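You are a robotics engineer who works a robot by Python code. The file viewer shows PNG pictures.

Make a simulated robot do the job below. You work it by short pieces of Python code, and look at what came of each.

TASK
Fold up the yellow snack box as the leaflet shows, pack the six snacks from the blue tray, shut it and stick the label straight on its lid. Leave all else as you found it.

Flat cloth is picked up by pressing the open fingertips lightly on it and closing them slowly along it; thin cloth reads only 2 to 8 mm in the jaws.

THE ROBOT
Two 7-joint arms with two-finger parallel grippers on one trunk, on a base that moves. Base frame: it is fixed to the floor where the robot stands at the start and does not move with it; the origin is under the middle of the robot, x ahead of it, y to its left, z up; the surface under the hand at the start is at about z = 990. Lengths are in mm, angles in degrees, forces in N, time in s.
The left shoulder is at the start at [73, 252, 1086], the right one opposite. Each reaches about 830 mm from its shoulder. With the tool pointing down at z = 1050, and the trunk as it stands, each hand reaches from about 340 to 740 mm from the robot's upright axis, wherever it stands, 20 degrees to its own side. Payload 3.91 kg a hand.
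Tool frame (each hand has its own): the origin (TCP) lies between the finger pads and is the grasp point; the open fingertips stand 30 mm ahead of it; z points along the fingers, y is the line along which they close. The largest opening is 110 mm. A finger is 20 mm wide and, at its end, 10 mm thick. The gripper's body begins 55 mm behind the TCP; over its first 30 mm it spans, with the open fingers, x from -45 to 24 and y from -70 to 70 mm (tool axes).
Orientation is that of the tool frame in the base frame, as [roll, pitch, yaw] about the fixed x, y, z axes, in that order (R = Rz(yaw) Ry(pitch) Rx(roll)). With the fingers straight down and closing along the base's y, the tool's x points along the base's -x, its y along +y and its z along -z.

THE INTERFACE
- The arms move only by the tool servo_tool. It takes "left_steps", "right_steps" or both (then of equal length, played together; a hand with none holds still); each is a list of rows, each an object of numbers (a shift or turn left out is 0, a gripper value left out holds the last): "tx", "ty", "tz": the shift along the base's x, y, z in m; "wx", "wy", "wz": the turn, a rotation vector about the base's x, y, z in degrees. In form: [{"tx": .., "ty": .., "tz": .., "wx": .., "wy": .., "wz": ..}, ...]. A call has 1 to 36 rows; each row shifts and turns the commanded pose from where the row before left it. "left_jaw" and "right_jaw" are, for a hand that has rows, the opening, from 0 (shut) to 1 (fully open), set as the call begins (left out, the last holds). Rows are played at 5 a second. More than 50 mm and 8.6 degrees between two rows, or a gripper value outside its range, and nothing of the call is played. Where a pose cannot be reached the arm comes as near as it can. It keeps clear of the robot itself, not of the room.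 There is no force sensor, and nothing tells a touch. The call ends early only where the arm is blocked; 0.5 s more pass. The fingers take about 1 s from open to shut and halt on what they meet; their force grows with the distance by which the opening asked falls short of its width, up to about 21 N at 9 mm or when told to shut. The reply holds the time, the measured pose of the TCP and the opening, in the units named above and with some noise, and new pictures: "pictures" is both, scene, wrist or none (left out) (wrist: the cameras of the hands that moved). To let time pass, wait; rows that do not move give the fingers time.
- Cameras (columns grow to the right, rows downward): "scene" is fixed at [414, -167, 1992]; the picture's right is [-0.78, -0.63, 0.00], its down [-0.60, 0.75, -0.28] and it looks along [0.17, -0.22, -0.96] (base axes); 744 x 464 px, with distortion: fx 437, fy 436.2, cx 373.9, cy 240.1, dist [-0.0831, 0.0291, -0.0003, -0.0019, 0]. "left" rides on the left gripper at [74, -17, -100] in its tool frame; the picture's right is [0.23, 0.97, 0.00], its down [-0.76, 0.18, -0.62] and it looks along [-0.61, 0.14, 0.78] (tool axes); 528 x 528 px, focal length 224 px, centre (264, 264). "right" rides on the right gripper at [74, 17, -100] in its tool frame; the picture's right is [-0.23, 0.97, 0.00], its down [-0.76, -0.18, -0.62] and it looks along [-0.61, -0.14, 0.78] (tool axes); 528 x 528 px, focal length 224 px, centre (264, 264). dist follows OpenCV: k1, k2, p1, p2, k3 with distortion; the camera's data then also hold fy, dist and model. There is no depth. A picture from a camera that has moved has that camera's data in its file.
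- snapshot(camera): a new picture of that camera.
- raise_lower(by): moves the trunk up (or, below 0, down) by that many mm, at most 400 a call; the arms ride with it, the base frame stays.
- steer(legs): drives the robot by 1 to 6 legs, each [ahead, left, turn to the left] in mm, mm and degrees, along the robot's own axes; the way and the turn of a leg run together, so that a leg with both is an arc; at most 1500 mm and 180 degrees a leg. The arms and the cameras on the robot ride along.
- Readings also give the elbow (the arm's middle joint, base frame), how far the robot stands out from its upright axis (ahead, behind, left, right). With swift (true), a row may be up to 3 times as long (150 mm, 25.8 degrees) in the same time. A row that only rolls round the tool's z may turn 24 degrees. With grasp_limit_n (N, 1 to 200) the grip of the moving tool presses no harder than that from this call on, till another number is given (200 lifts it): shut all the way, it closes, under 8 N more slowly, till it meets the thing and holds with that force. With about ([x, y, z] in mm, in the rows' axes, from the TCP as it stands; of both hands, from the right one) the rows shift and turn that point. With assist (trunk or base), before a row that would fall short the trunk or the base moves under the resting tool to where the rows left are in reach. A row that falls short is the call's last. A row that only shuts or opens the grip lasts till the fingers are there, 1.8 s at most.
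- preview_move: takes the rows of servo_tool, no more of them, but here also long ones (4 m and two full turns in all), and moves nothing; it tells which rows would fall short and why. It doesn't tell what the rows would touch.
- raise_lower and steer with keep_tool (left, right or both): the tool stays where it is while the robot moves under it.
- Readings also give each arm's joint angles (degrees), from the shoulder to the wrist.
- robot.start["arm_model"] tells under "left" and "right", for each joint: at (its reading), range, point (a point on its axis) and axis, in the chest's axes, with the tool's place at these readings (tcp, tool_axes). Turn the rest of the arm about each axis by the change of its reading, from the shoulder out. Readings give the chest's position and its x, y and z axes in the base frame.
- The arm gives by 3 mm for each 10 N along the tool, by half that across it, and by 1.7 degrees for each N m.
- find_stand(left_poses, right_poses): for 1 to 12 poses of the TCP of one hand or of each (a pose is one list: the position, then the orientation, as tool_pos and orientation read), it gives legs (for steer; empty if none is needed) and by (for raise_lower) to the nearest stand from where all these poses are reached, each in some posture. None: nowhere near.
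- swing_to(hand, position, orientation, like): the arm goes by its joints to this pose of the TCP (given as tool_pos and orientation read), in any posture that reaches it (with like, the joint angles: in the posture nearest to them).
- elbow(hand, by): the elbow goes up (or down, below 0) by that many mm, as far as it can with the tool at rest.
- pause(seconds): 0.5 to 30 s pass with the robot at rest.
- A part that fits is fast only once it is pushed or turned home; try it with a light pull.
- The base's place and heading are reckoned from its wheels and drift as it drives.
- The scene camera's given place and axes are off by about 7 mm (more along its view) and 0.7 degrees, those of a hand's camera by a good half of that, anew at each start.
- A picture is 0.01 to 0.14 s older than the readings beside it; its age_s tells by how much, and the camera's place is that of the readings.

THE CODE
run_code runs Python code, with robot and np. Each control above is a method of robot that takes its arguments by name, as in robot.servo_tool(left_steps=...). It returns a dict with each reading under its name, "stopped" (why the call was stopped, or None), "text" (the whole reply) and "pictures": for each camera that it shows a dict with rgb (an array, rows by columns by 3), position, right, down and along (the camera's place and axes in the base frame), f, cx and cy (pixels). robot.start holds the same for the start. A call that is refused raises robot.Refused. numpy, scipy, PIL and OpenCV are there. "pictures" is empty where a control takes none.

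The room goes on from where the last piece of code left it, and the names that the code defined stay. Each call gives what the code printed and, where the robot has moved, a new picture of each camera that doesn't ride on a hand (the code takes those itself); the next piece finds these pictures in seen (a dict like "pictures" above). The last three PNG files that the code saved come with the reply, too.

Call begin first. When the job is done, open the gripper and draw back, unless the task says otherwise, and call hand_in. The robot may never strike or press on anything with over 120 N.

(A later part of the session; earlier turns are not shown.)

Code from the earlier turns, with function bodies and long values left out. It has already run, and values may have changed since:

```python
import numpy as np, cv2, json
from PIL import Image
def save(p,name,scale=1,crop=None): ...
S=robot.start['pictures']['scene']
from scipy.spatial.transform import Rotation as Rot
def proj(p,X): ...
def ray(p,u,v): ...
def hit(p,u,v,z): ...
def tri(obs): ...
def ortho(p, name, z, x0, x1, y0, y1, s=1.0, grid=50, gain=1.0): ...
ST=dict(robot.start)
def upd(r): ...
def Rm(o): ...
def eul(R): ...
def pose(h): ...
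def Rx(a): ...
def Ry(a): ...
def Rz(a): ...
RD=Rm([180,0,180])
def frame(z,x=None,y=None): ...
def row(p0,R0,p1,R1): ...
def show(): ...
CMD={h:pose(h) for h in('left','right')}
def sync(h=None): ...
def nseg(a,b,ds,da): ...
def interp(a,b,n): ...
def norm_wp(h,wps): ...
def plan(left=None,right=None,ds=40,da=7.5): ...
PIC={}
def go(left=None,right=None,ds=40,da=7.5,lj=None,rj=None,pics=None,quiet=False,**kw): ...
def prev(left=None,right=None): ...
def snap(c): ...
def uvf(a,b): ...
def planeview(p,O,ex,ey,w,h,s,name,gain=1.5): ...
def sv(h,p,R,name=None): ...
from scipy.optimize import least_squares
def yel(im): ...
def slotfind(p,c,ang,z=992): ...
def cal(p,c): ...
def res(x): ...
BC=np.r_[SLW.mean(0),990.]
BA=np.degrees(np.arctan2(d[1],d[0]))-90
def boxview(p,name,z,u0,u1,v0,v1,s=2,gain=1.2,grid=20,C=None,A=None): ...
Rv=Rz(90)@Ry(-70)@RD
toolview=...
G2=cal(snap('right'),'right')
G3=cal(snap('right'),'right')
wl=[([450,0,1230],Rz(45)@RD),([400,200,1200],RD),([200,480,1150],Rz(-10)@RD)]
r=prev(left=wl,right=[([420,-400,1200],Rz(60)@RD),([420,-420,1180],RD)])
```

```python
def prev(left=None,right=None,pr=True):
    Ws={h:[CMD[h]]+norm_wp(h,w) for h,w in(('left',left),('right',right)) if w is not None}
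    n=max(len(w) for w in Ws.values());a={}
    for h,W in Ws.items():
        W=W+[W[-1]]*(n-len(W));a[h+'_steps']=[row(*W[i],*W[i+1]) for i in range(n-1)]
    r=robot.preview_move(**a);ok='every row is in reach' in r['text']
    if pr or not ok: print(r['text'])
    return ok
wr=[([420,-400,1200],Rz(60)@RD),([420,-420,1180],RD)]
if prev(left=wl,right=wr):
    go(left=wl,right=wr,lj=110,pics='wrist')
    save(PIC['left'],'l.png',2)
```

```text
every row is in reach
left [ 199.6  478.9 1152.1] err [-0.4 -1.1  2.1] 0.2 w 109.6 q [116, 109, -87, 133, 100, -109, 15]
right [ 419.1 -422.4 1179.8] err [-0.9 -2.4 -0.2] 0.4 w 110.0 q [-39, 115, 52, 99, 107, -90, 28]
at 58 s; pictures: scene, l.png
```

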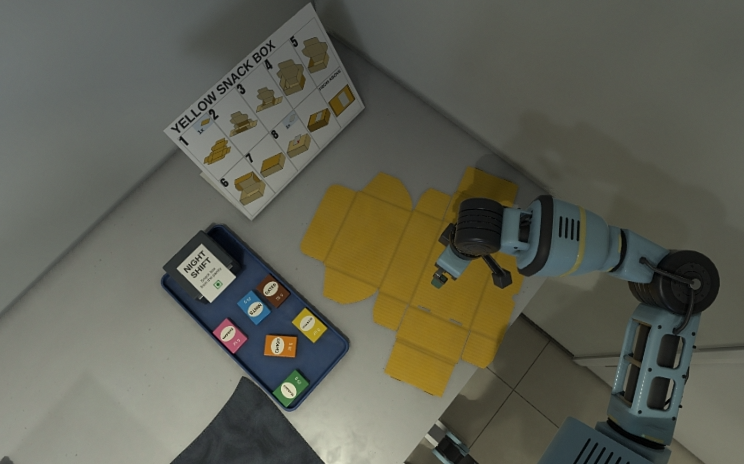

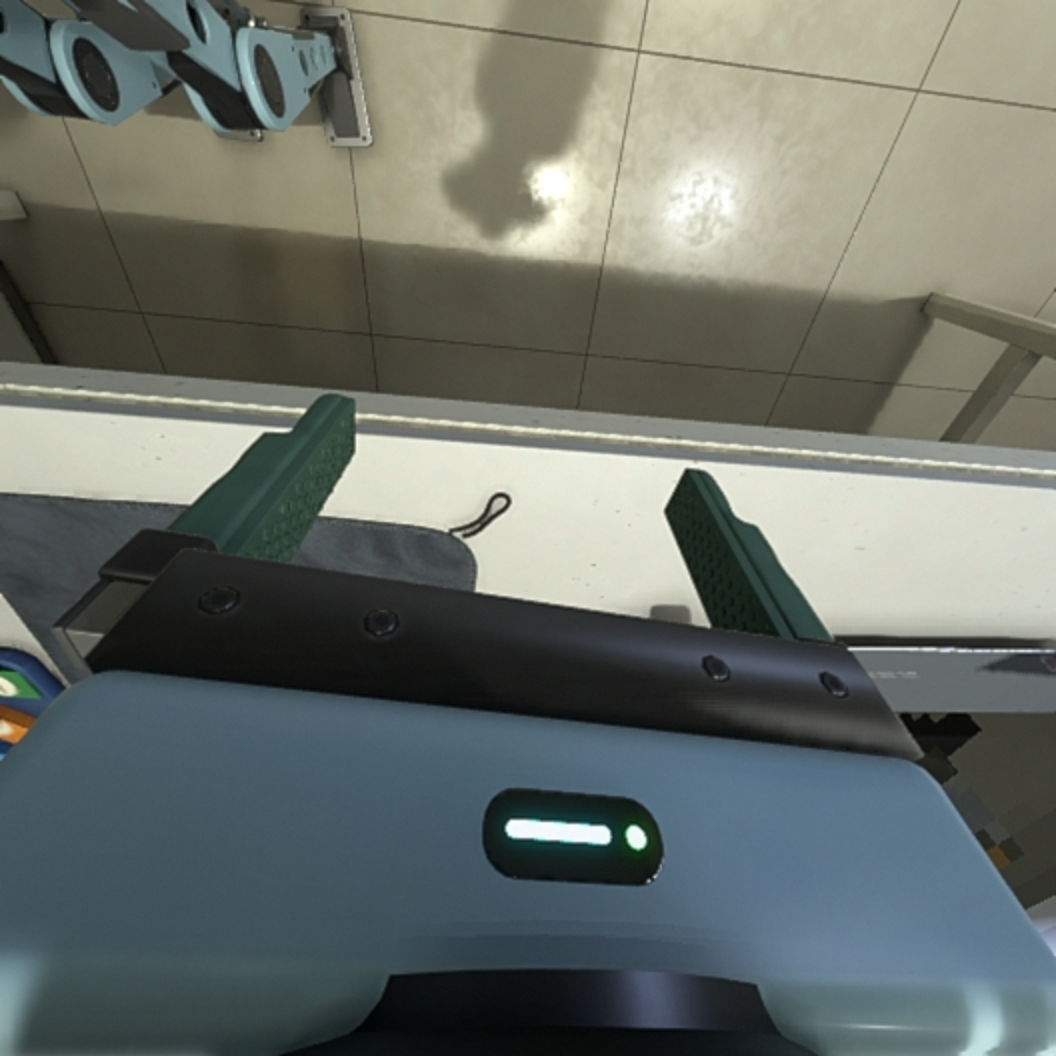

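```python
S0=snap('scene')
AM=robot.start['arm_model']
def rotv(ax,a):
    ax=np.asarray(ax,float);ax=ax/np.linalg.norm(ax);K=np.array([[0,-ax[2],ax[1]],[ax[2],0,-ax[0]],[-ax[1],ax[0],0]]);a=np.radians(a)
    return np.eye(3)+np.sin(a)*K+(1-np.cos(a))*K@K
def chest():
    return np.array(ST['chest position'],float),np.array(ST['chest axes'],float).T
def fk(h,q,ch=None):
    m=AM[h];c,Rc=chest() if ch is None else ch
    R=Rc.copy();t=c.copy();P=[];A=[]
    for i in range(7):
        pt=np.array(m['point'][i]);ax=np.array(m['axis'][i])
        P.append(R@pt+t);A.append(R@ax)
        Ri=rotv(ax,q[i]-m['at'][i]);t=t+R@(pt-Ri@pt);R=R@Ri
    return R@np.array(m['tcp'])+t,R@np.array(m['tool_axes']).T,np.array(P),np.array(A)
for h in('left','right'):
    p,R,P,A=fk(h,ST[h+'_joint angles']);print(p-pose(h)[0],np.degrees(Rot.from_matrix(R@pose(h)[1].T).magnitude()),P[3],ST[h+'_elbow'])
def ik(h,p,R,q0,ch=None,it=60):
    q=np.array(q0,float);rg=np.array(AM[h]['range']);mid=rg.mean(1);hw=(rg[:,1]-rg[:,0])/2
    for k in range(it):
        pp,RR,P,A=fk(h,q,ch)
        e=np.r_[p-pp,200*Rot.from_matrix(R@RR.T).as_rotvec()]
        if np.linalg.norm(e)<0.3: break
        J=np.vstack([np.cross(A,pp-P).T,200*A.T])
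        w=np.clip(1.02-np.abs((q-mid)/hw)**6,0.02,1)
        Jw=J*w;dq=w*(Jw.T@np.linalg.solve(Jw@Jw.T+100*np.eye(6),e*min(1,80/np.linalg.norm(e))))
        q=np.clip(q+np.degrees(dq),rg[:,0],rg[:,1])
    return q,np.linalg.norm(e)
def chest_at(x,y,hd):
    c=np.array([-14.5,-1.5,1260.4]);Rc=Ry(8)
    return Rz(hd)@c+[x,y,0],Rz(hd)@Rc
# box model: panels as polygons in flat box coordinates, hinge = (point, axis) with + = fold up
def mir(P,su,sv): return [(su*a,sv*b) for a,b in P]
PAN={'base':(None,None,None,[(-74.5,-113),(74.5,-113),(74.5,113),(-74.5,113)]),
 'F':('base',(-74.5,0),(0,1),[(-74.5,-110),(-74.5,110),(-152,110),(-152,11),(-141.5,5),(-141.5,-5),(-152,-11),(-152,-110)]),
 'B':('base',(74.5,0),(0,-1),[(74.5,-110),(74.5,110),(153,110),(153,-110)]),
 'lid':('B',(153,0),(0,-1),[(153,-102.5),(153,102.5),(299,102.5),(299,-102.5)]),
 'T':('lid',(299,0),(0,-1),[(299,-98),(299,98),(355,98),(366,93),(371,81),(371,-81),(366,-93),(355,-98)])}
ear=[(77,110),(77,176),(80,180),(134,180),(148,155),(151,110)]
for s,n in((1,'l'),(-1,'r')):
    PAN['eF'+n]=('F',(0,110*s),(s,0),mir(ear,-1,s));PAN['eB'+n]=('B',(0,110*s),(s,0),mir(ear,1,s))
    PAN['D'+n]=('lid',(0,102.5*s),(s,0),mir([(156,102.5),(160,120),(170,134),(190,154),(218,172),(267,172),(292,102.5)],1,s))
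    PAN['O'+n]=('base',(0,113*s),(s,0),mir([(-75,113),(75,113),(75,191),(-75,191)],1,s))
    PAN['S'+n]=('O'+n,(0,191*s),(s,0),mir([(-71.5,191),(71.5,191),(71.5,198),(-71.5,198)],1,s))
    PAN['I'+n]=('S'+n,(0,198*s),(s,0),mir([(-71.5,198),(71.5,198),(69,274),(52,274),(50,276.5),(27,276.5),(25,274),(-25,274),(-27,276.5),(-50,276.5),(-52,274),(-69,274)],1,s))
ZT=990.
BX=dict(x=BC[0],y=BC[1],a=BA,**{k:0. for k in PAN if k!='base'})
def ptf(n,b=None):
    b=BX if b is None else b
    par,pt,ax,_=PAN[n]
    if par is None: return Rz(b['a'])@Ry(b.get('pitch',0))@Rx(b.get('roll',0)),np.array([b['x'],b['y'],ZT+1+b.get('dz',0)])
    R,t=ptf(par,b);pt=np.r_[pt,0.];Ri=rotv(np.r_[ax,0],b[n]);return R@Ri,t+R@(pt-Ri@pt)
def ppt(n,u,v,w=0,b=None):
    R,t=ptf(n,b);return R@np.array([u,v,w],float)+t
def poly(n,b=None):
    R,t=ptf(n,b);return np.array([R@np.r_[p,0]+t for p in PAN[n][3]])
def W(u,v,w=0,b=None):
    b=BX if b is None else b
    return Rz(b['a'])@np.array([u,v,w],float)+[b['x'],b['y'],ZT]
def WR(R,b=None): return Rz((BX if b is None else b)['a'])@R
def overlay(p,name,sc=2,crop=None,b=None,gain=1.2,draw=True,flip=False):
    im=np.clip(p['rgb']*float(gain),0,255).astype(np.uint8);H,Wd=im.shape[:2]
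    c=crop or (0,0,Wd,H)
    im=cv2.resize(np.ascontiguousarray(im[c[1]:c[3],c[0]:c[2]]),None,fx=sc,fy=sc,interpolation=cv2.INTER_CUBIC)
    if draw:
      for n in PAN:
        P=poly(n,b)
        for i in range(len(P)):
            X=np.linspace(P[i],P[(i+1)%len(P)],8);ok=(X-p['position'])@p['along']>15
            uv=((proj(p,X)-c[:2]+.5)*sc-.5)
            for k in range(7):
                if ok[k] and ok[k+1]: cv2.line(im,tuple(np.round(uv[k]*8).astype(int).tolist()),tuple(np.round(uv[k+1]*8).astype(int).tolist()),(255,0,60),1,cv2.LINE_AA,3)
    if flip: im=im[::-1,::-1]
    if name: Image.fromarray(np.ascontiguousarray(im)).save(name)
    return im
overlay(S0,'s.png',3.5,(280,150,560,410));
```

```text
[-0.35 -0.93 -0.98] 0.12533743040756637 [ -74.22  575.01 1235.33] [-70.0, 575.7, 1235.6]
[-2.11 -1.83  0.03] 0.1318274841628641 [ 132.14 -544.95 1357.74] [138.0, -542.2, 1358.5]
at 58 s; pictures: s.png
```

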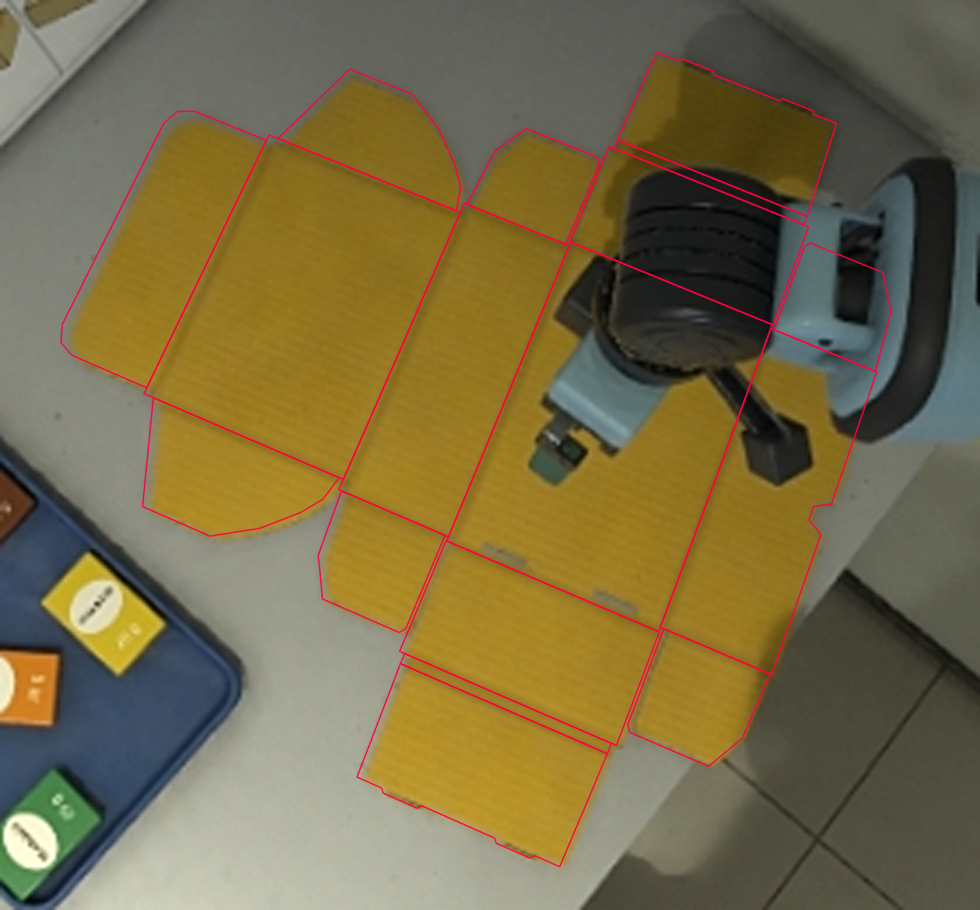

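```python
def hold(h='right',n=1):
    return upd(robot.servo_tool(**{h+'_steps':[{}]*n}))
def meas(h,n=3):
    P=[]
    for i in range(n):
        upd(robot.pause(seconds=0.5));P.append(pose(h)[0])
    return np.mean(P,0)
go(right=[(W(0,0,60),WR(RD))],ds=30)
for z in np.arange(1030,1016,-1.5):
    go(right=[(np.r_[W(0,0)[:2],z],None)],quiet=True)
    m=pose('right')[0];print(z,m,m[2]-z,ST['right_orientation'])
    if m[2]-z>5: break
```

```text
right [ 397.5 -454.6 1051.7] err [-1.  -4.7  1.7] 0.3 w 110.0 q [-48, 107, 46, 104, 97, -77, 11]
1030.0 [ 395.9 -453.2 1030.9] 0.900000000000091 [179.7, 0.0, -164.6]
1028.5 [ 397.6 -453.3 1030.5] 2.0 [179.7, 0.1, -164.6]
1027.0 [ 395.4 -452.5 1028.8] 1.7999999999999545 [179.7, 0.0, -164.6]
1025.5 [ 397.1 -453.3 1026.3] 0.7999999999999545 [179.7, 0.0, -164.6]
1024.0 [ 396.8 -453.8 1025.2] 1.2000000000000455 [179.7, 0.0, -164.6]
1022.5 [ 396.3 -454.9 1024.3] 1.7999999999999545 [179.7, 0.1, -164.6]
1021.0 [ 396.7 -453.7 1022.7] 1.7000000000000455 [179.8, 0.1, -164.7]
1019.5 [ 397.  -453.9 1022.5] 3.0 [-180.0, 0.1, -164.7]
1018.0 [ 396.9 -453.9 1022.4] 4.399999999999977 [-180.0, 0.2, -164.7]
1016.5 [ 396.9 -453.9 1022.4] 5.899999999999977 [-180.0, 0.2, -164.7]
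at 65 s; pictures: scene
```

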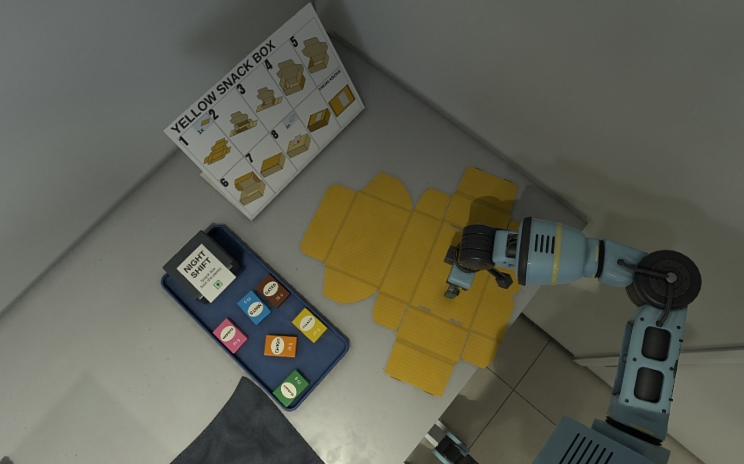

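```python
ZT=990.4
go(right=[(np.r_[CMD['right'][0][:2],1017.5],None)])
go(right=[([385,-430,1017.5],Rz(5)@RD),([365,-378,1017.5],Rz(-1)@RD)],ds=8,da=1.5)
go(right=[([365,-378,1120],None)],ds=25)
BX.update(x=367,y=-374,a=-1)
p=cal(snap('right'),'right');overlay(p,'r.png',2.5,(0,0,528,330),flip=True)
overlay(snap('scene'),'s.png',3.5,(260,150,560,440));
```

```text
right [ 396.9 -453.9 1022.4] err [-1.6 -4.   4.9] 0.2 w 109.6 q [-52, 108, 44, 103, 96, -72, 12]
right [ 364.5 -383.5 1023.3] err [-0.5 -5.5  5.8] 0.6 w 110.1 q [-49, 110, 42, 118, 92, -70, 43]
right [ 364.1 -382.2 1120.8] err [-0.9 -4.2  0.8] 0.6 w 110.1 q [-37, 109, 46, 117, 102, -84, 41]
at 70 s; pictures: scene, r.png, s.png
```

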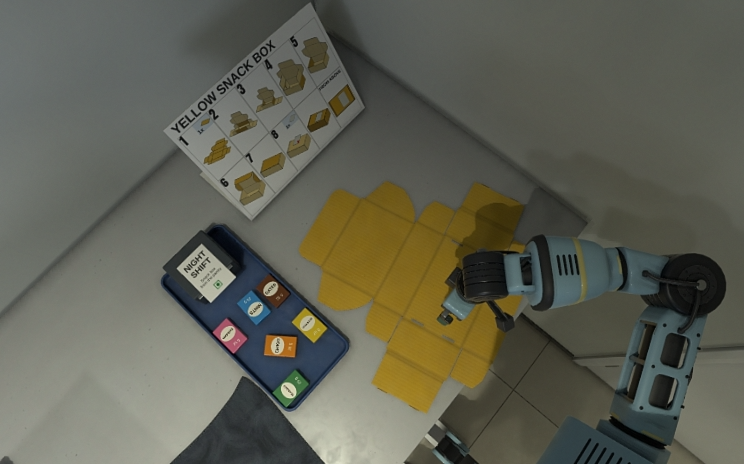

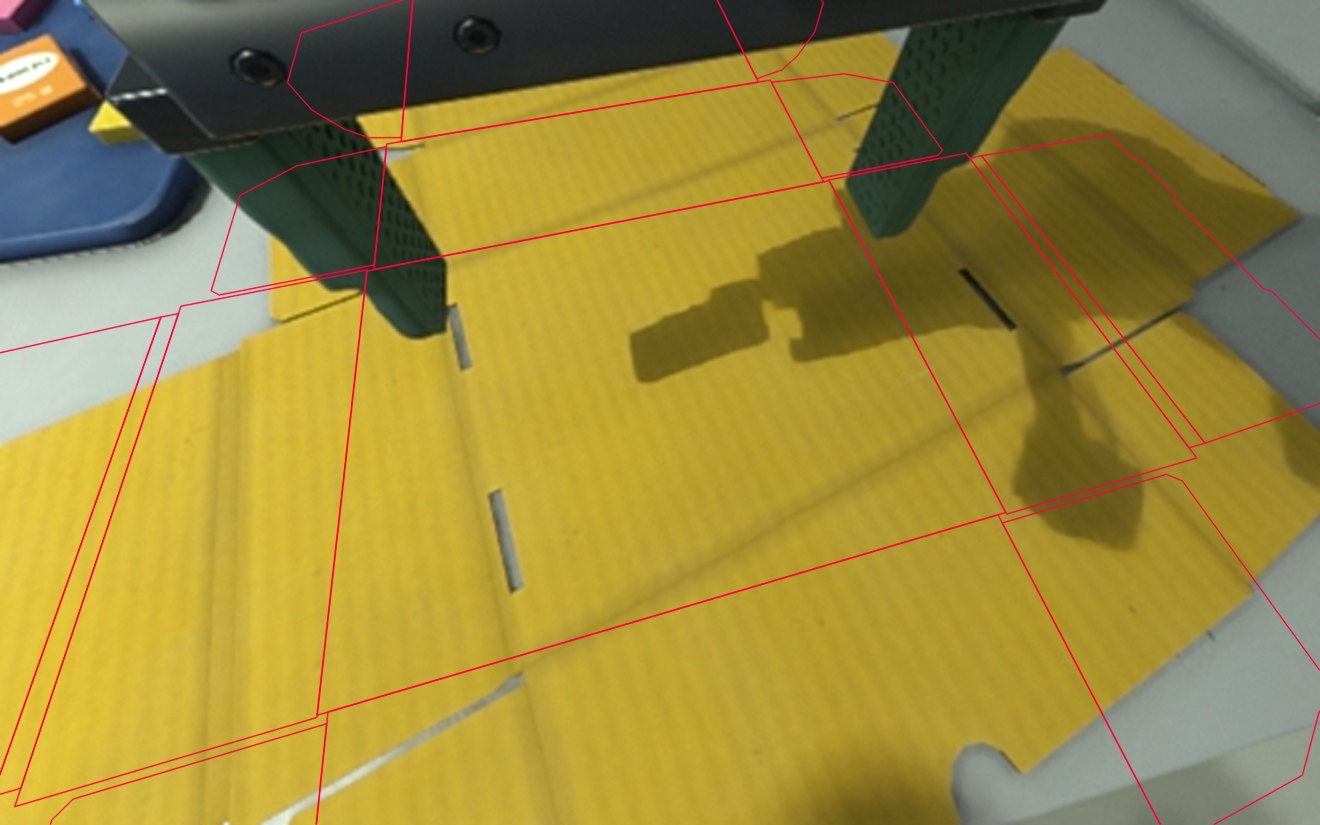

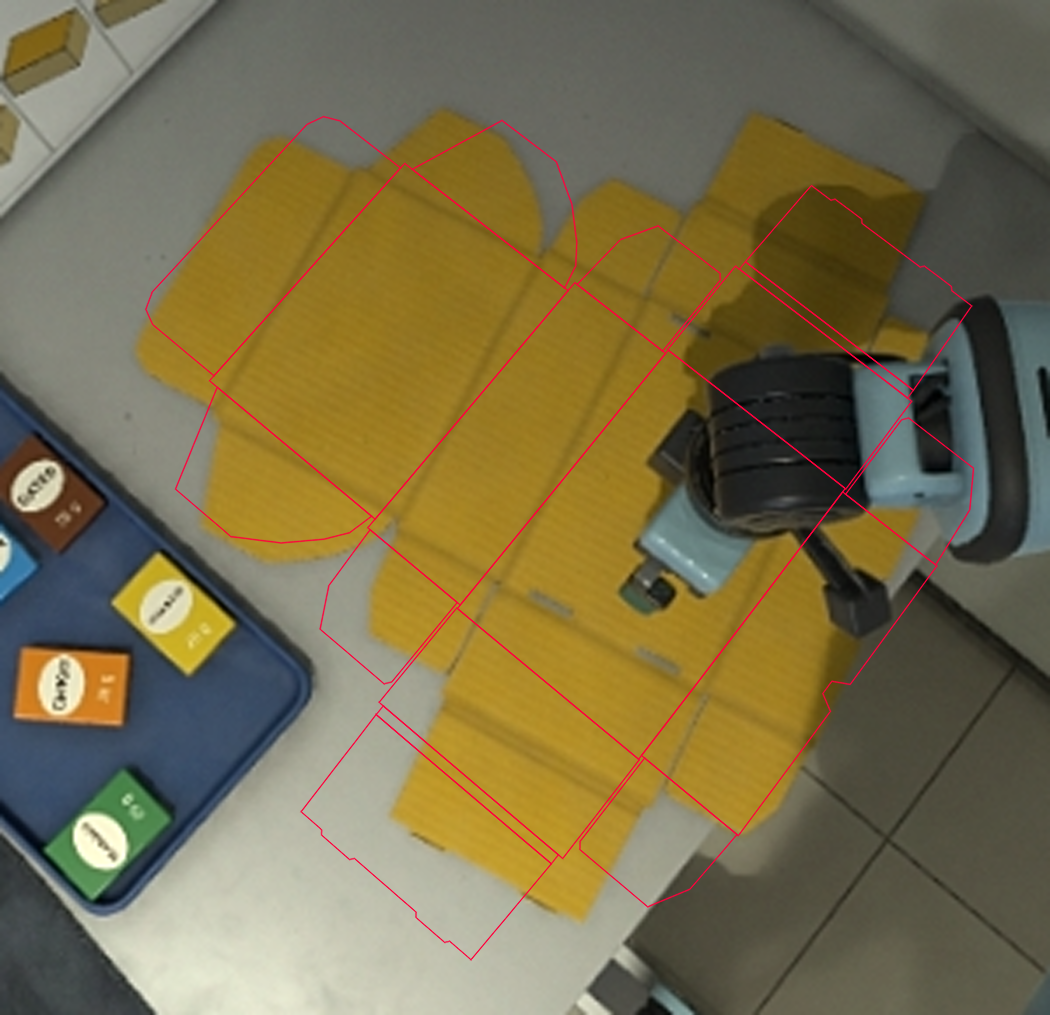

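```python
VIEW={}
def view(p,name,sc=2.5,crop=None,flip=None,draw=True,gain=1.2,b=None):
    H,Wd=p['rgb'].shape[:2]
    if crop is None: crop=(0,0,528,330) if H==528 else (240,120,600,464)
    if flip is None: flip=(H==528)
    VIEW[name]=(p,sc,crop,flip);overlay(p,name+'.png',sc,crop,b,gain,draw,flip)
def px(name,a,b):
    p,sc,c,flip=VIEW[name]
    if flip: a=round((c[2]-c[0])*sc)-1-a;b=round((c[3]-c[1])*sc)-1-b
    return p,(a+.5)/sc-.5+c[0],(b+.5)/sc-.5+c[1]
def fit(keys,obs,apply=True,prior=None):
    O=[(px(n,*q),pan,uv) for n,pan,uv,q in obs]
    x0=np.array([BX.get(k,0.) for k in keys],float)
    def r(x):
        b=dict(BX);b.update(zip(keys,x))
        return np.r_[np.concatenate([proj(p,ppt(pan,*uv,b=b))-[u,v] for (p,u,v),pan,uv in O]),(x-x0)*0.005]
    f=least_squares(r,x0,loss='soft_l1')
    print({k:round(float(v),1) for k,v in zip(keys,f.x)},'res',np.round(f.fun[:2*len(O)],1).tolist())
    if apply: BX.update({k:float(v) for k,v in zip(keys,f.x)})
VIEW['r']=(p,2.5,(0,0,528,330),True)
fit(['x','y','a'],[('r','base',(39.5,107,1),(459,337)),('r','base',(-39.5,107,1),(506,541)),('r','base',(-39.5,-107,1),(988,299))])
view(p,'r')
```

```text
{'x': 381.6, 'y': -415.0, 'a': 10.3} res [0.3, 0.6, -0.0, -0.3, -0.3, 0.2]
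at 70 s; pictures: r.png
```

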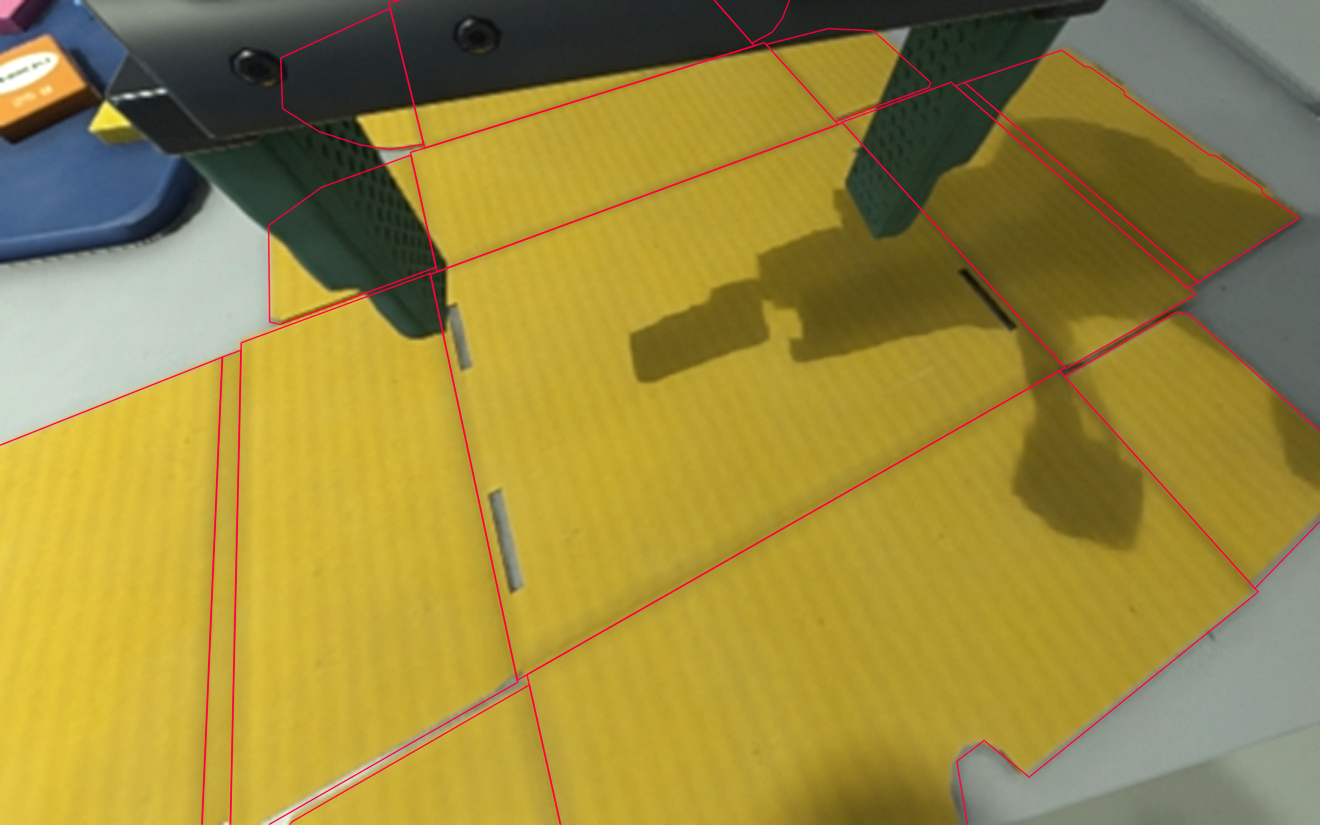

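```python
go(left=[([330,330,1200],RD)],right=[([380,-400,1150],RD)])
r=upd(robot.steer(legs=[[-30,-110,0]],keep_tool='right'));print(r['text']);sync()
p=cal(snap('right'),'right');view(p,'r')
```

```text
left [ 332.4  329.3 1204.1] err [ 2.4 -0.7  4.1] 0.3 w 109.6 q [113, 70, -80, 122, 107, -107, 56]
right [ 377.3 -403.9 1149.6] err [-2.7 -3.9 -0.4] 0.2 w 110.1 q [-33, 110, 47, 112, 105, -88, 35]
clock: 74.7
left_tool_pos: [303.4, 222.4, 1203.2]
left_orientation: [179.9, 0.3, 179.9]
left_width: 109.6
left_joint angles: [112.2, 70.0, -80.2, 122.4, 107.0, -106.5, 55.3]
left_elbow: [110.1, 444.3, 1297.5]
right_tool_pos: [379.2, -403.9, 1149.6]
right_orientation: [180.0, 0.0, -179.6]
right_width: 110.1
right_joint angles: [-41.1, 127.3, 52.1, 110.9, 111.2, -78.9, 47.9]
right_elbow: [153.6, -611.2, 1389.9]
trunk travel left (down, up): [-511.0, 4.0]
robot x, y, heading: [-33.9, -109.1, -0.0]
stands out: [461.0, 280.0, 625.0, 581.0]
chest position: [-42.8, -108.6, 1259.4]
chest axes: [[0.9904, 0.0007, -0.138], [-0.0007, 1.0, -0.0002], [0.138, 0.0003, 0.9904]]
at 75 s; pictures: scene, r.png
```

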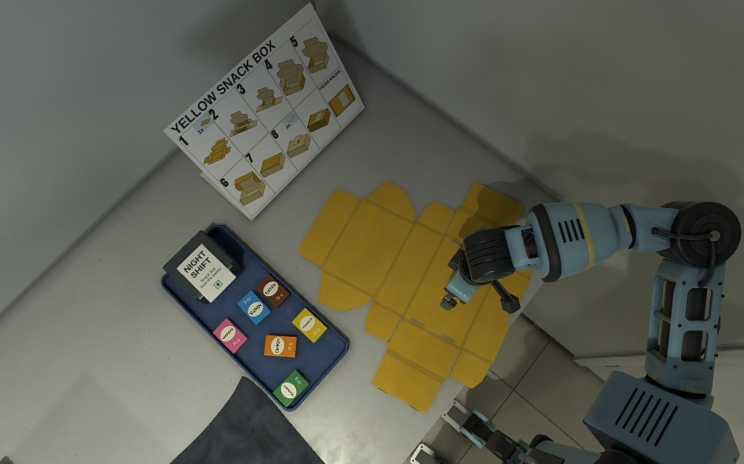

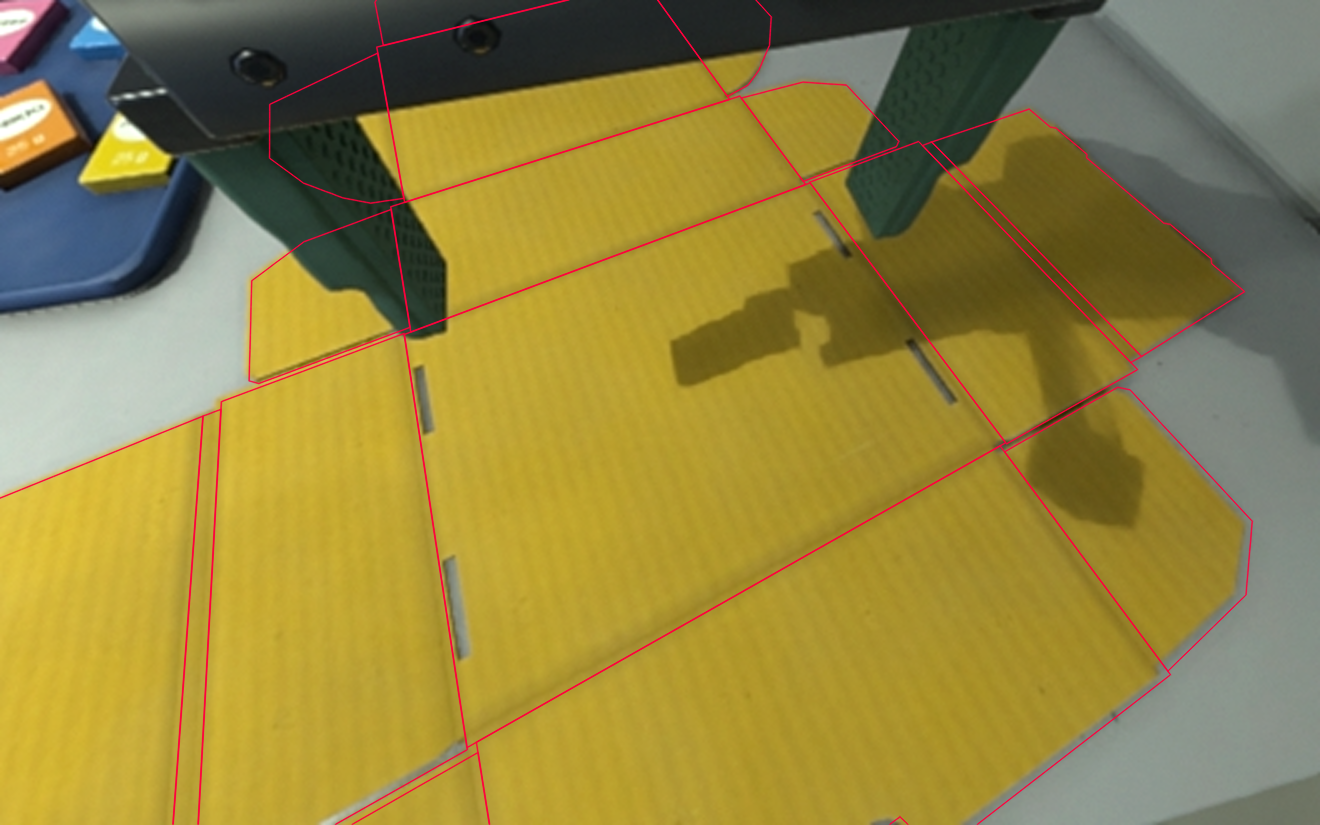

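```python
fit(['x','y','a'],[('r','base',(39.5,107,1),(423,400)),('r','base',(-39.5,107,1),(456,607)),('r','base',(-39.5,-107,1),(931,372)),('r','base',(39.5,-107,1),(832,234))])
def gboxes(h,w):
    s=1 if h=='right' else -1;a=w/2
    return {'f+':((-10,a,0),(10,a+10,30)),'f-':((-10,-a-10,0),(10,-a,30)),'F+':((-10,a,-56),(10,a+14,0)),'F-':((-10,-a-14,-56),(10,-a,0)),
      'body':((-32,-57,-108),(23,57,-55)),'box':((-46,-25,-96),(-30,25,-57)),'wr':((-34,-34,-160),(34,34,-108)),'j6':((-45,-45,-235),(45,45,-160)),
      'cam':((66,s*21-19,-137),(102,s*21+19,-97)),'br':((30,s*12-12,-135),(70,s*12+12,-115))}
def boxpts(lo,hi,st=10):
    g=[np.linspace(lo[i],hi[i],max(2,int(np.ceil((hi[i]-lo[i])/st))+1)) for i in range(3)]
    G=np.stack(np.meshgrid(*g,indexing='ij'),-1).reshape(-1,3)
    return G[np.any(np.isclose(G,lo)|np.isclose(G,hi),1)]
def sdbox(P,lo,hi):
    d=np.maximum(np.array(lo)-P,P-np.array(hi));return np.linalg.norm(np.maximum(d,0),axis=1)+np.minimum(d.max(1),0)
def gdist(TL,wl,TR,wr):
    best=(1e9,)
    for n,(lo,hi) in gboxes('left',wl).items():
        P=(boxpts(lo,hi,15)@TL[1].T+TL[0]-TR[0])@TR[1]
        for m,b in gboxes('right',wr).items():
            d=sdbox(P,*b).min()
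            if d<best[0]:best=(round(float(d),1),n,m)
    return best
from matplotlib.path import Path as MPath
```

```text
{'x': 382.1, 'y': -412.5, 'a': 10.1} res [0.3, 0.9, 0.3, -0.7, -0.6, 0.4, -0.2, 0.2]
Traceback (most recent call last):
  File "code24", line 22, in <module>
    from matplotlib.path import Path as MPath
ModuleNotFoundError: No module named 'matplotlib'
at 75 s; pictures: none, as the robot has not moved
```

```python
def panpts(n,b=None,st=5):
    P=np.array(PAN[n][3],np.float32);lo=P.min(0);hi=P.max(0)
    G=np.stack(np.meshgrid(np.arange(lo[0],hi[0],st),np.arange(lo[1],hi[1],st)),-1).reshape(-1,2)
    G=[g for g in G if cv2.pointPolygonTest(P,(float(g[0]),float(g[1])),False)>0]
    for i in range(len(P)):
        k=int(np.linalg.norm(P[i]-P[i-1])/3)+2;G+=list(np.linspace(P[i-1],P[i],k))
    return np.c_[np.array(G),np.zeros(len(G))]
PP={n:panpts(n) for n in PAN}
def bdist(h,T,w,b=None,thr=12,skip=()):
    out=[];gb=gboxes(h,w)
    for n in PAN:
        if n in skip: continue
        R,t=ptf(n,b);P=(PP[n]@R.T+t-T[0])@T[1]
        for m,bb in gb.items():
            d=sdbox(P,*bb).min()-1
            if d<thr: out.append((round(float(d)),m,n))
    for m,bb in gb.items():
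        z=(boxpts(*bb,1000)@T[1].T+T[0])[:,2].min()-ZT
        if z<thr: out.append((round(float(z)),m,'table'))
    return sorted(out)
def at(tp,X,R): return (np.array(X,float)-R@np.array(tp,float),R)
def settle(h,n=2,tol=1.0):
    T=CMD[h]
    for i in range(n):
        if np.linalg.norm(pose(h)[0]-T[0])<tol and i>0: break
        sync(h);go(**{h:[T]},quiet=True)
    print(h,'settled err',pose(h)[0]-T[0],round(np.degrees(Rot.from_matrix(pose(h)[1]@T[1].T).magnitude()),2))
# left hold-down: y||u, leaning to +v, camera underneath
RLh=WR(Rx(-35)@Rz(-90)@RD);print(RLh)
TLh=at((10,0,30),W(25,60,2),RLh)
RRf=WR(Ry(-2.5)@Rz(90)@RD);print(RRf)
print(bdist('left',TLh,60))
TRf=at((0,55,30),W(-158,-60,0.4),RRf);print(bdist('right',TRf,110),gdist(TLh,60,TRf,110))
up=np.array([0,0,1.])
wl=[([330,0,1200],Rz(-45)@RD),(TLh[0]+up*120+[0,120,0],RLh),(TLh[0]+up*30,RLh)]
wr=[([330,-470,1150],Rz(50)@RD),(TRf[0]+up*100,RRf),(TRf[0]+up*30,RRf)]
prev(left=wl,right=wr)
```

```text
[[-0.14  0.98  0.1 ]
 [ 0.81  0.18 -0.56]
 [-0.57  0.   -0.82]]
[[ 0.18 -0.98  0.04]
 [-0.98 -0.18  0.01]
 [-0.   -0.04 -1.  ]]
[(1, 'f+', 'base'), (1, 'f-', 'base'), (2, 'f+', 'table'), (2, 'f-', 'table'), (9, 'f+', 'B')]
[(0, 'f+', 'table'), (3, 'f-', 'base'), (5, 'f+', 'F'), (5, 'f-', 'table')] (96.5, 'f-', 'f-')
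every row is in reach
at 75 s; pictures: scene
```

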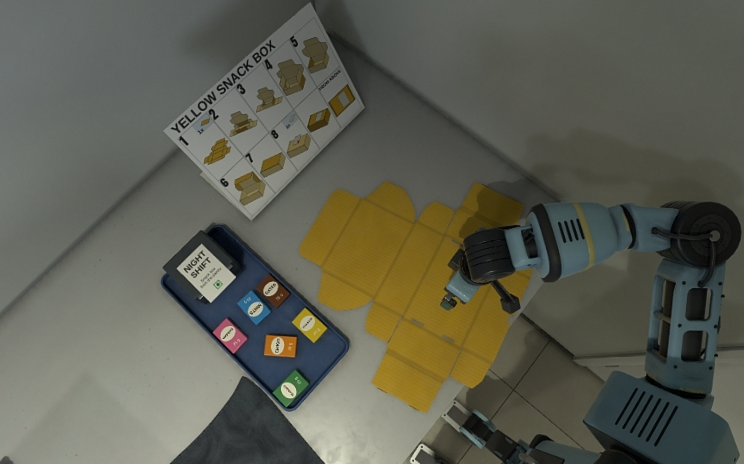

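```python
go(left=wl,right=wr,lj=60)
settle('left');settle('right');show()
def look(cams='lr',draw=True,sc=2.5):
    for c in cams:
        h={'l':'left','r':'right','s':'scene'}[c];p=cal(snap(h),h);view(p,c,sc=3 if c=='s' else sc,draw=draw)
look()
```

```text
left [ 393.6 -341.6 1052.3] err [-1.  -1.4 -0.4] 0.3 w 60.2 q [87, -9, -84, 73, 77, -59, 0]
right [ 286.8 -488.4 1054.4] err [-3.2  1.6  1.2] 0.3 w 110.1 q [-44, 99, 47, 129, 89, -81, -54]
left settled err [-0.92  0.61  0.09] 0.43
right settled err [ 1.12 -0.42  1.53] 0.43
left [394.1, -339.7, 1052.8] [-179.8, 35.4, 100.3] w 60.2 q [86.3, -8.0, -84.1, 73.6, 76.5, -58.3, 0.7] elb [295.6, 66.8, 1193.2]
right [291.1, -490.4, 1054.7] [-177.7, -0.1, -79.5] w 110.1 q [-44.4, 98.7, 47.2, 128.6, 89.3, -80.5, -54.9] elb [44.9, -688.4, 1285.4]
base [-34.0, -109.2, -0.0] out [477.0, 280.0, 314.0, 650.0] chest [-42.7, -109.0, 1259.0] trunk [-511.0, 4.0] clock 80.8
at 81 s; pictures: scene, l.png, r.png
```

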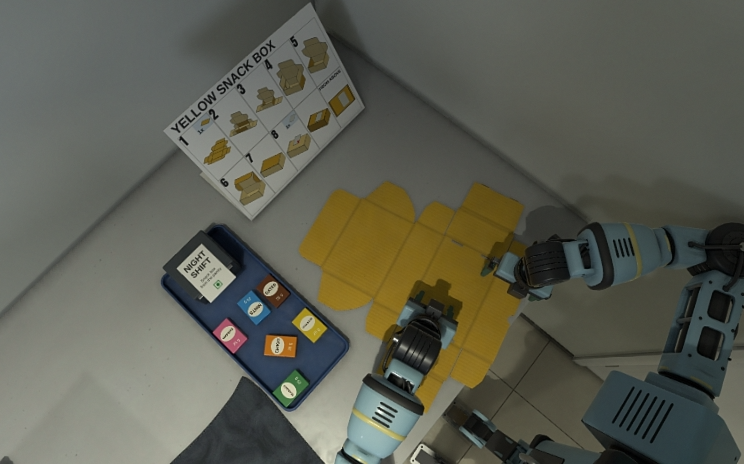

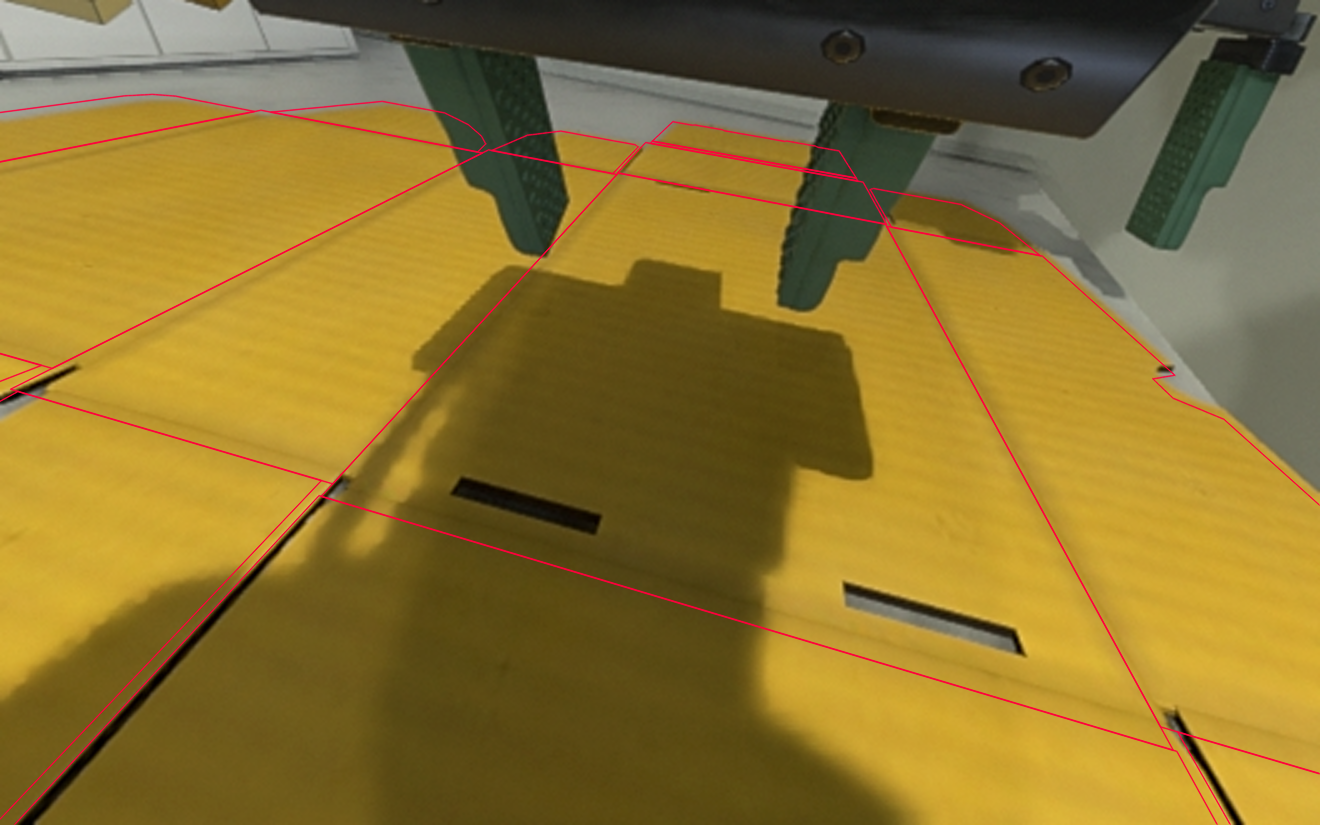

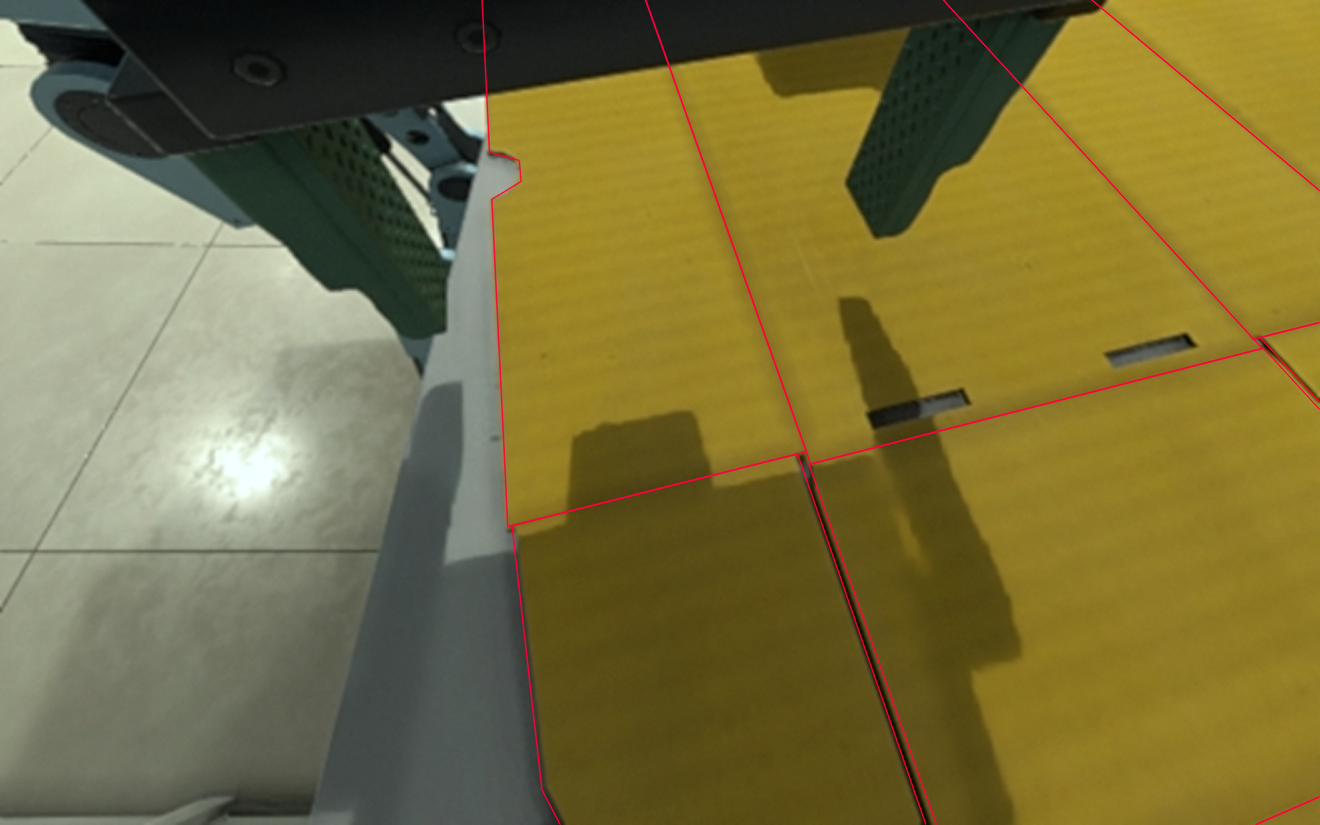

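```python
r=upd(robot.steer(legs=[[0,30,0]],keep_tool='both'));print(r['stopped']);show()
r=upd(robot.elbow(hand='right',by=100));print(r['stopped'])
r=upd(robot.elbow(hand='left',by=80));print(r['stopped']);show()
settle('left');settle('right');look()
```

```text
None
left [394.6, -340.7, 1051.4] [-179.7, 35.4, 100.4] w 60.2 q [87.1, -13.6, -84.9, 66.2, 78.1, -57.1, -1.1] elb [289.6, 64.5, 1197.7]
right [289.8, -491.2, 1053.0] [-177.7, 0.0, -79.5] w 110.1 q [-42.8, 94.4, 46.8, 125.9, 88.7, -83.1, -61.1] elb [25.7, -664.0, 1270.2]
base [-27.6, -81.9, 0.0] out [477.0, 280.0, 318.0, 653.0] chest [-43.6, -82.0, 1259.2] trunk [-510.0, 4.0] clock 82.2
None
None
left [393.3, -341.5, 1051.4] [-179.8, 35.5, 100.2] w 60.2 q [103.2, -15.2, -106.7, 66.3, 103.1, -40.2, -1.2] elb [289.2, 56.2, 1276.3]
right [291.1, -491.6, 1054.9] [-177.7, -0.1, -79.5] w 110.1 q [-8.8, 111.9, 2.2, 126.0, 97.5, -63.4, -62.2] elb [40.4, -640.6, 1368.9]
base [-27.6, -81.7, 0.0] out [476.0, 280.0, 319.0, 639.0] chest [-43.2, -80.6, 1259.0] trunk [-510.0, 4.0] clock 85.3
left settled err [ 1.28  0.41 -0.41] 0.24
right settled err [-2.08  0.58  1.23] 0.46
at 87 s; pictures: scene, l.png, r.png
```

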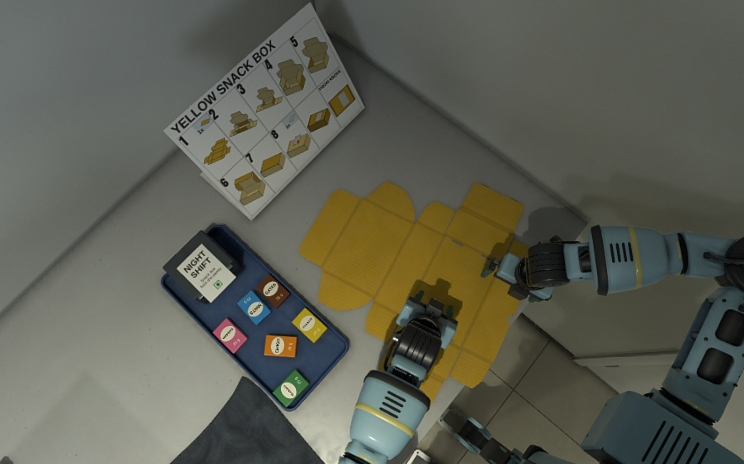

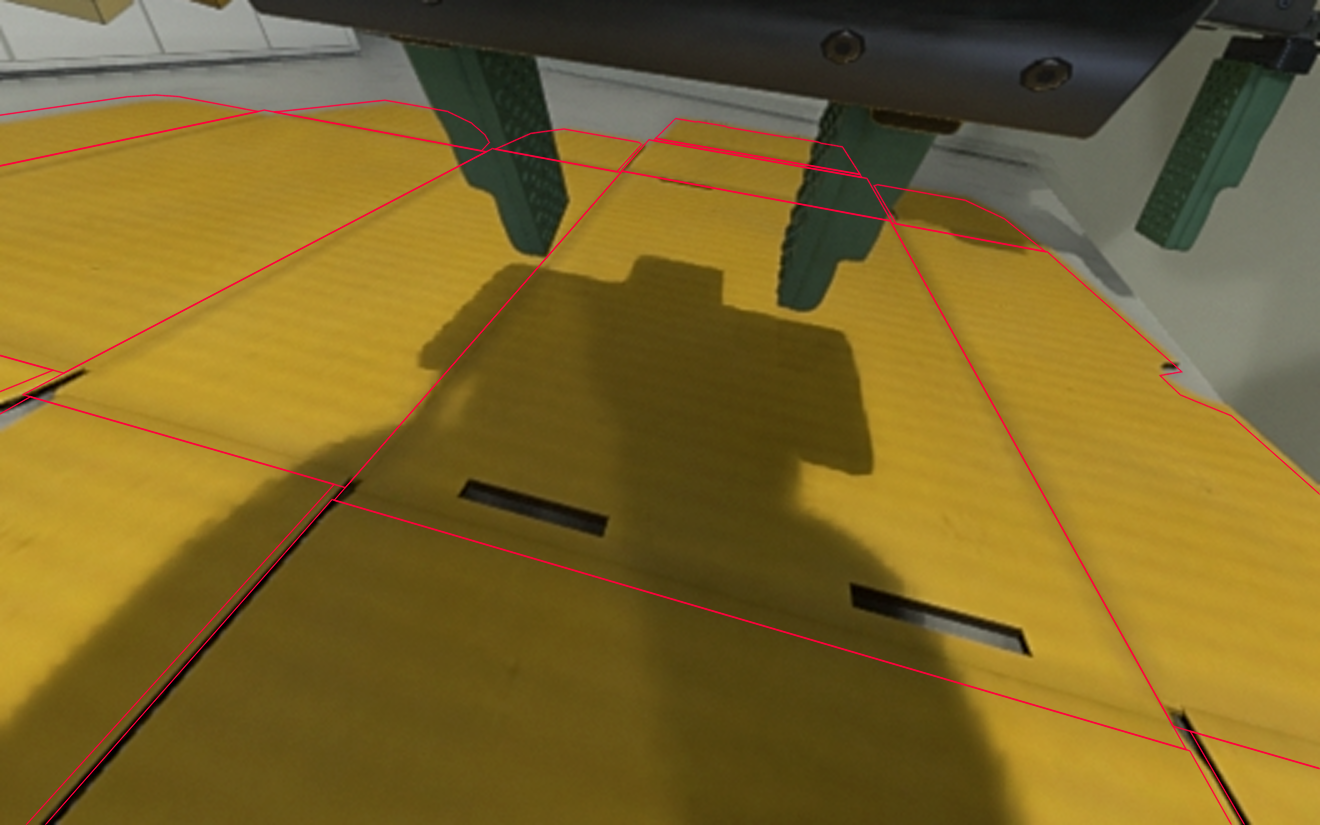

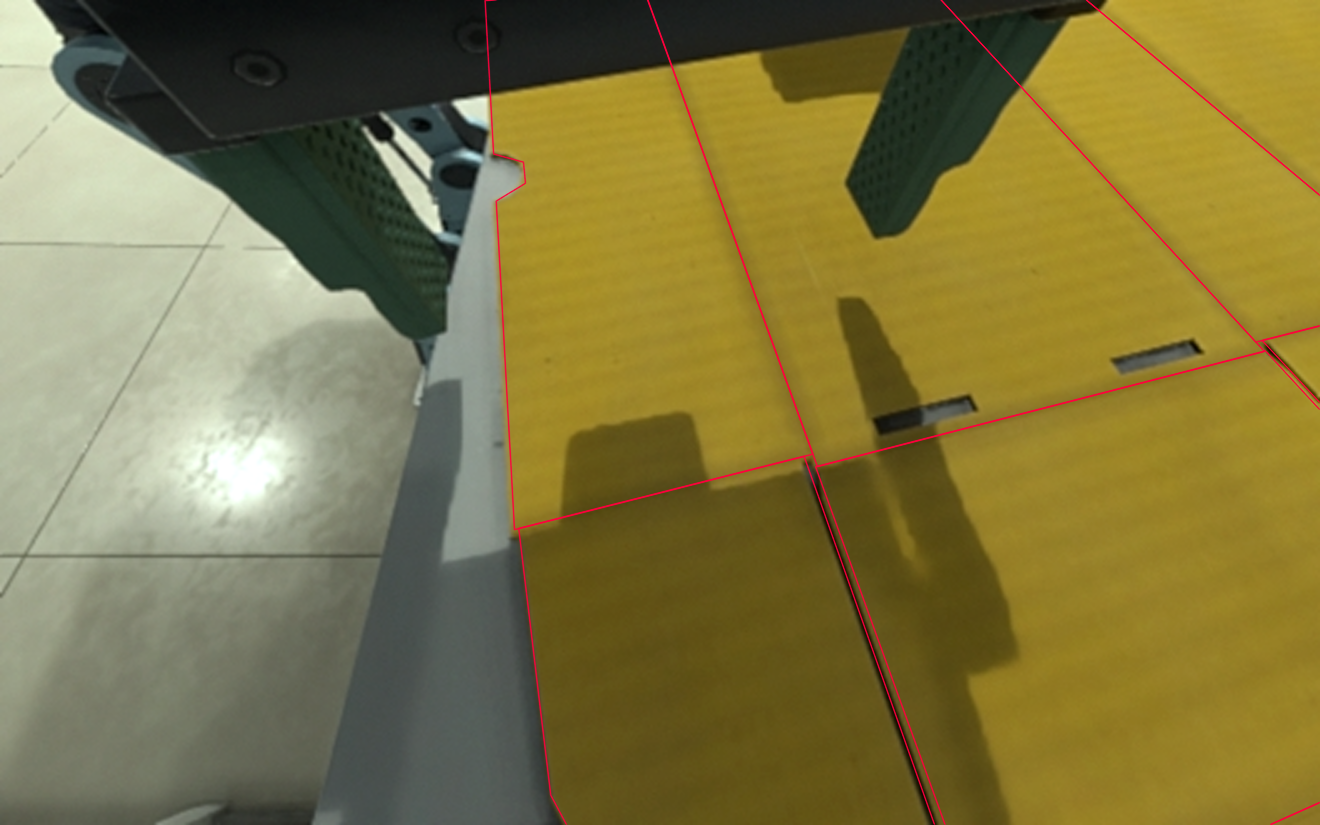

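```python
def B(X,b=None):
    b=BX if b is None else b
    return Rz(-b['a'])@(np.asarray(X,float)-[b['x'],b['y'],ZT])
def tip(h,tp): 
    p,R=pose(h);return p+R@np.array(tp,float)
go(left=[(TLh[0]+up*3,RLh),(TLh[0]-up*5,RLh)],ds=12)
print('L tip',B(tip('left',(10,0,30))))
TP=(0,55,30)
for z in(4,2,0.5,-1):
    go(right=[at(TP,W(-158,-60,z),RRf)],ds=12,quiet=True);print(z,B(tip('right',TP)))
for u in(-155,-153,-151,-149):
    go(right=[at(TP,W(u,-60,-1),RRf)],ds=12,quiet=True);print(u,B(tip('right',TP)),ST['right_width'])
look(draw=False)
```

```text
left [ 395.7 -339.7 1021.9] err [1.1 0.5 4.2] 0.8 w 60.3 q [99, -16, -108, 64, 101, -38, -2]
L tip [26.2  59.89  1.32]
4 [-158.21  -57.1     4.34]
2 [-159.88  -57.92    1.94]
0.5 [-158.78  -58.57    1.64]
-1 [-158.86  -60.74   -0.66]
-155 [-157.75  -60.06    0.53] 110.1
-153 [-154.22  -59.67    0.43] 110.1
-151 [-151.43  -60.29    0.74] 110.1
-149 [-151.22  -60.08    0.44] 110.1
at 94 s; pictures: scene, l.png, r.png
```

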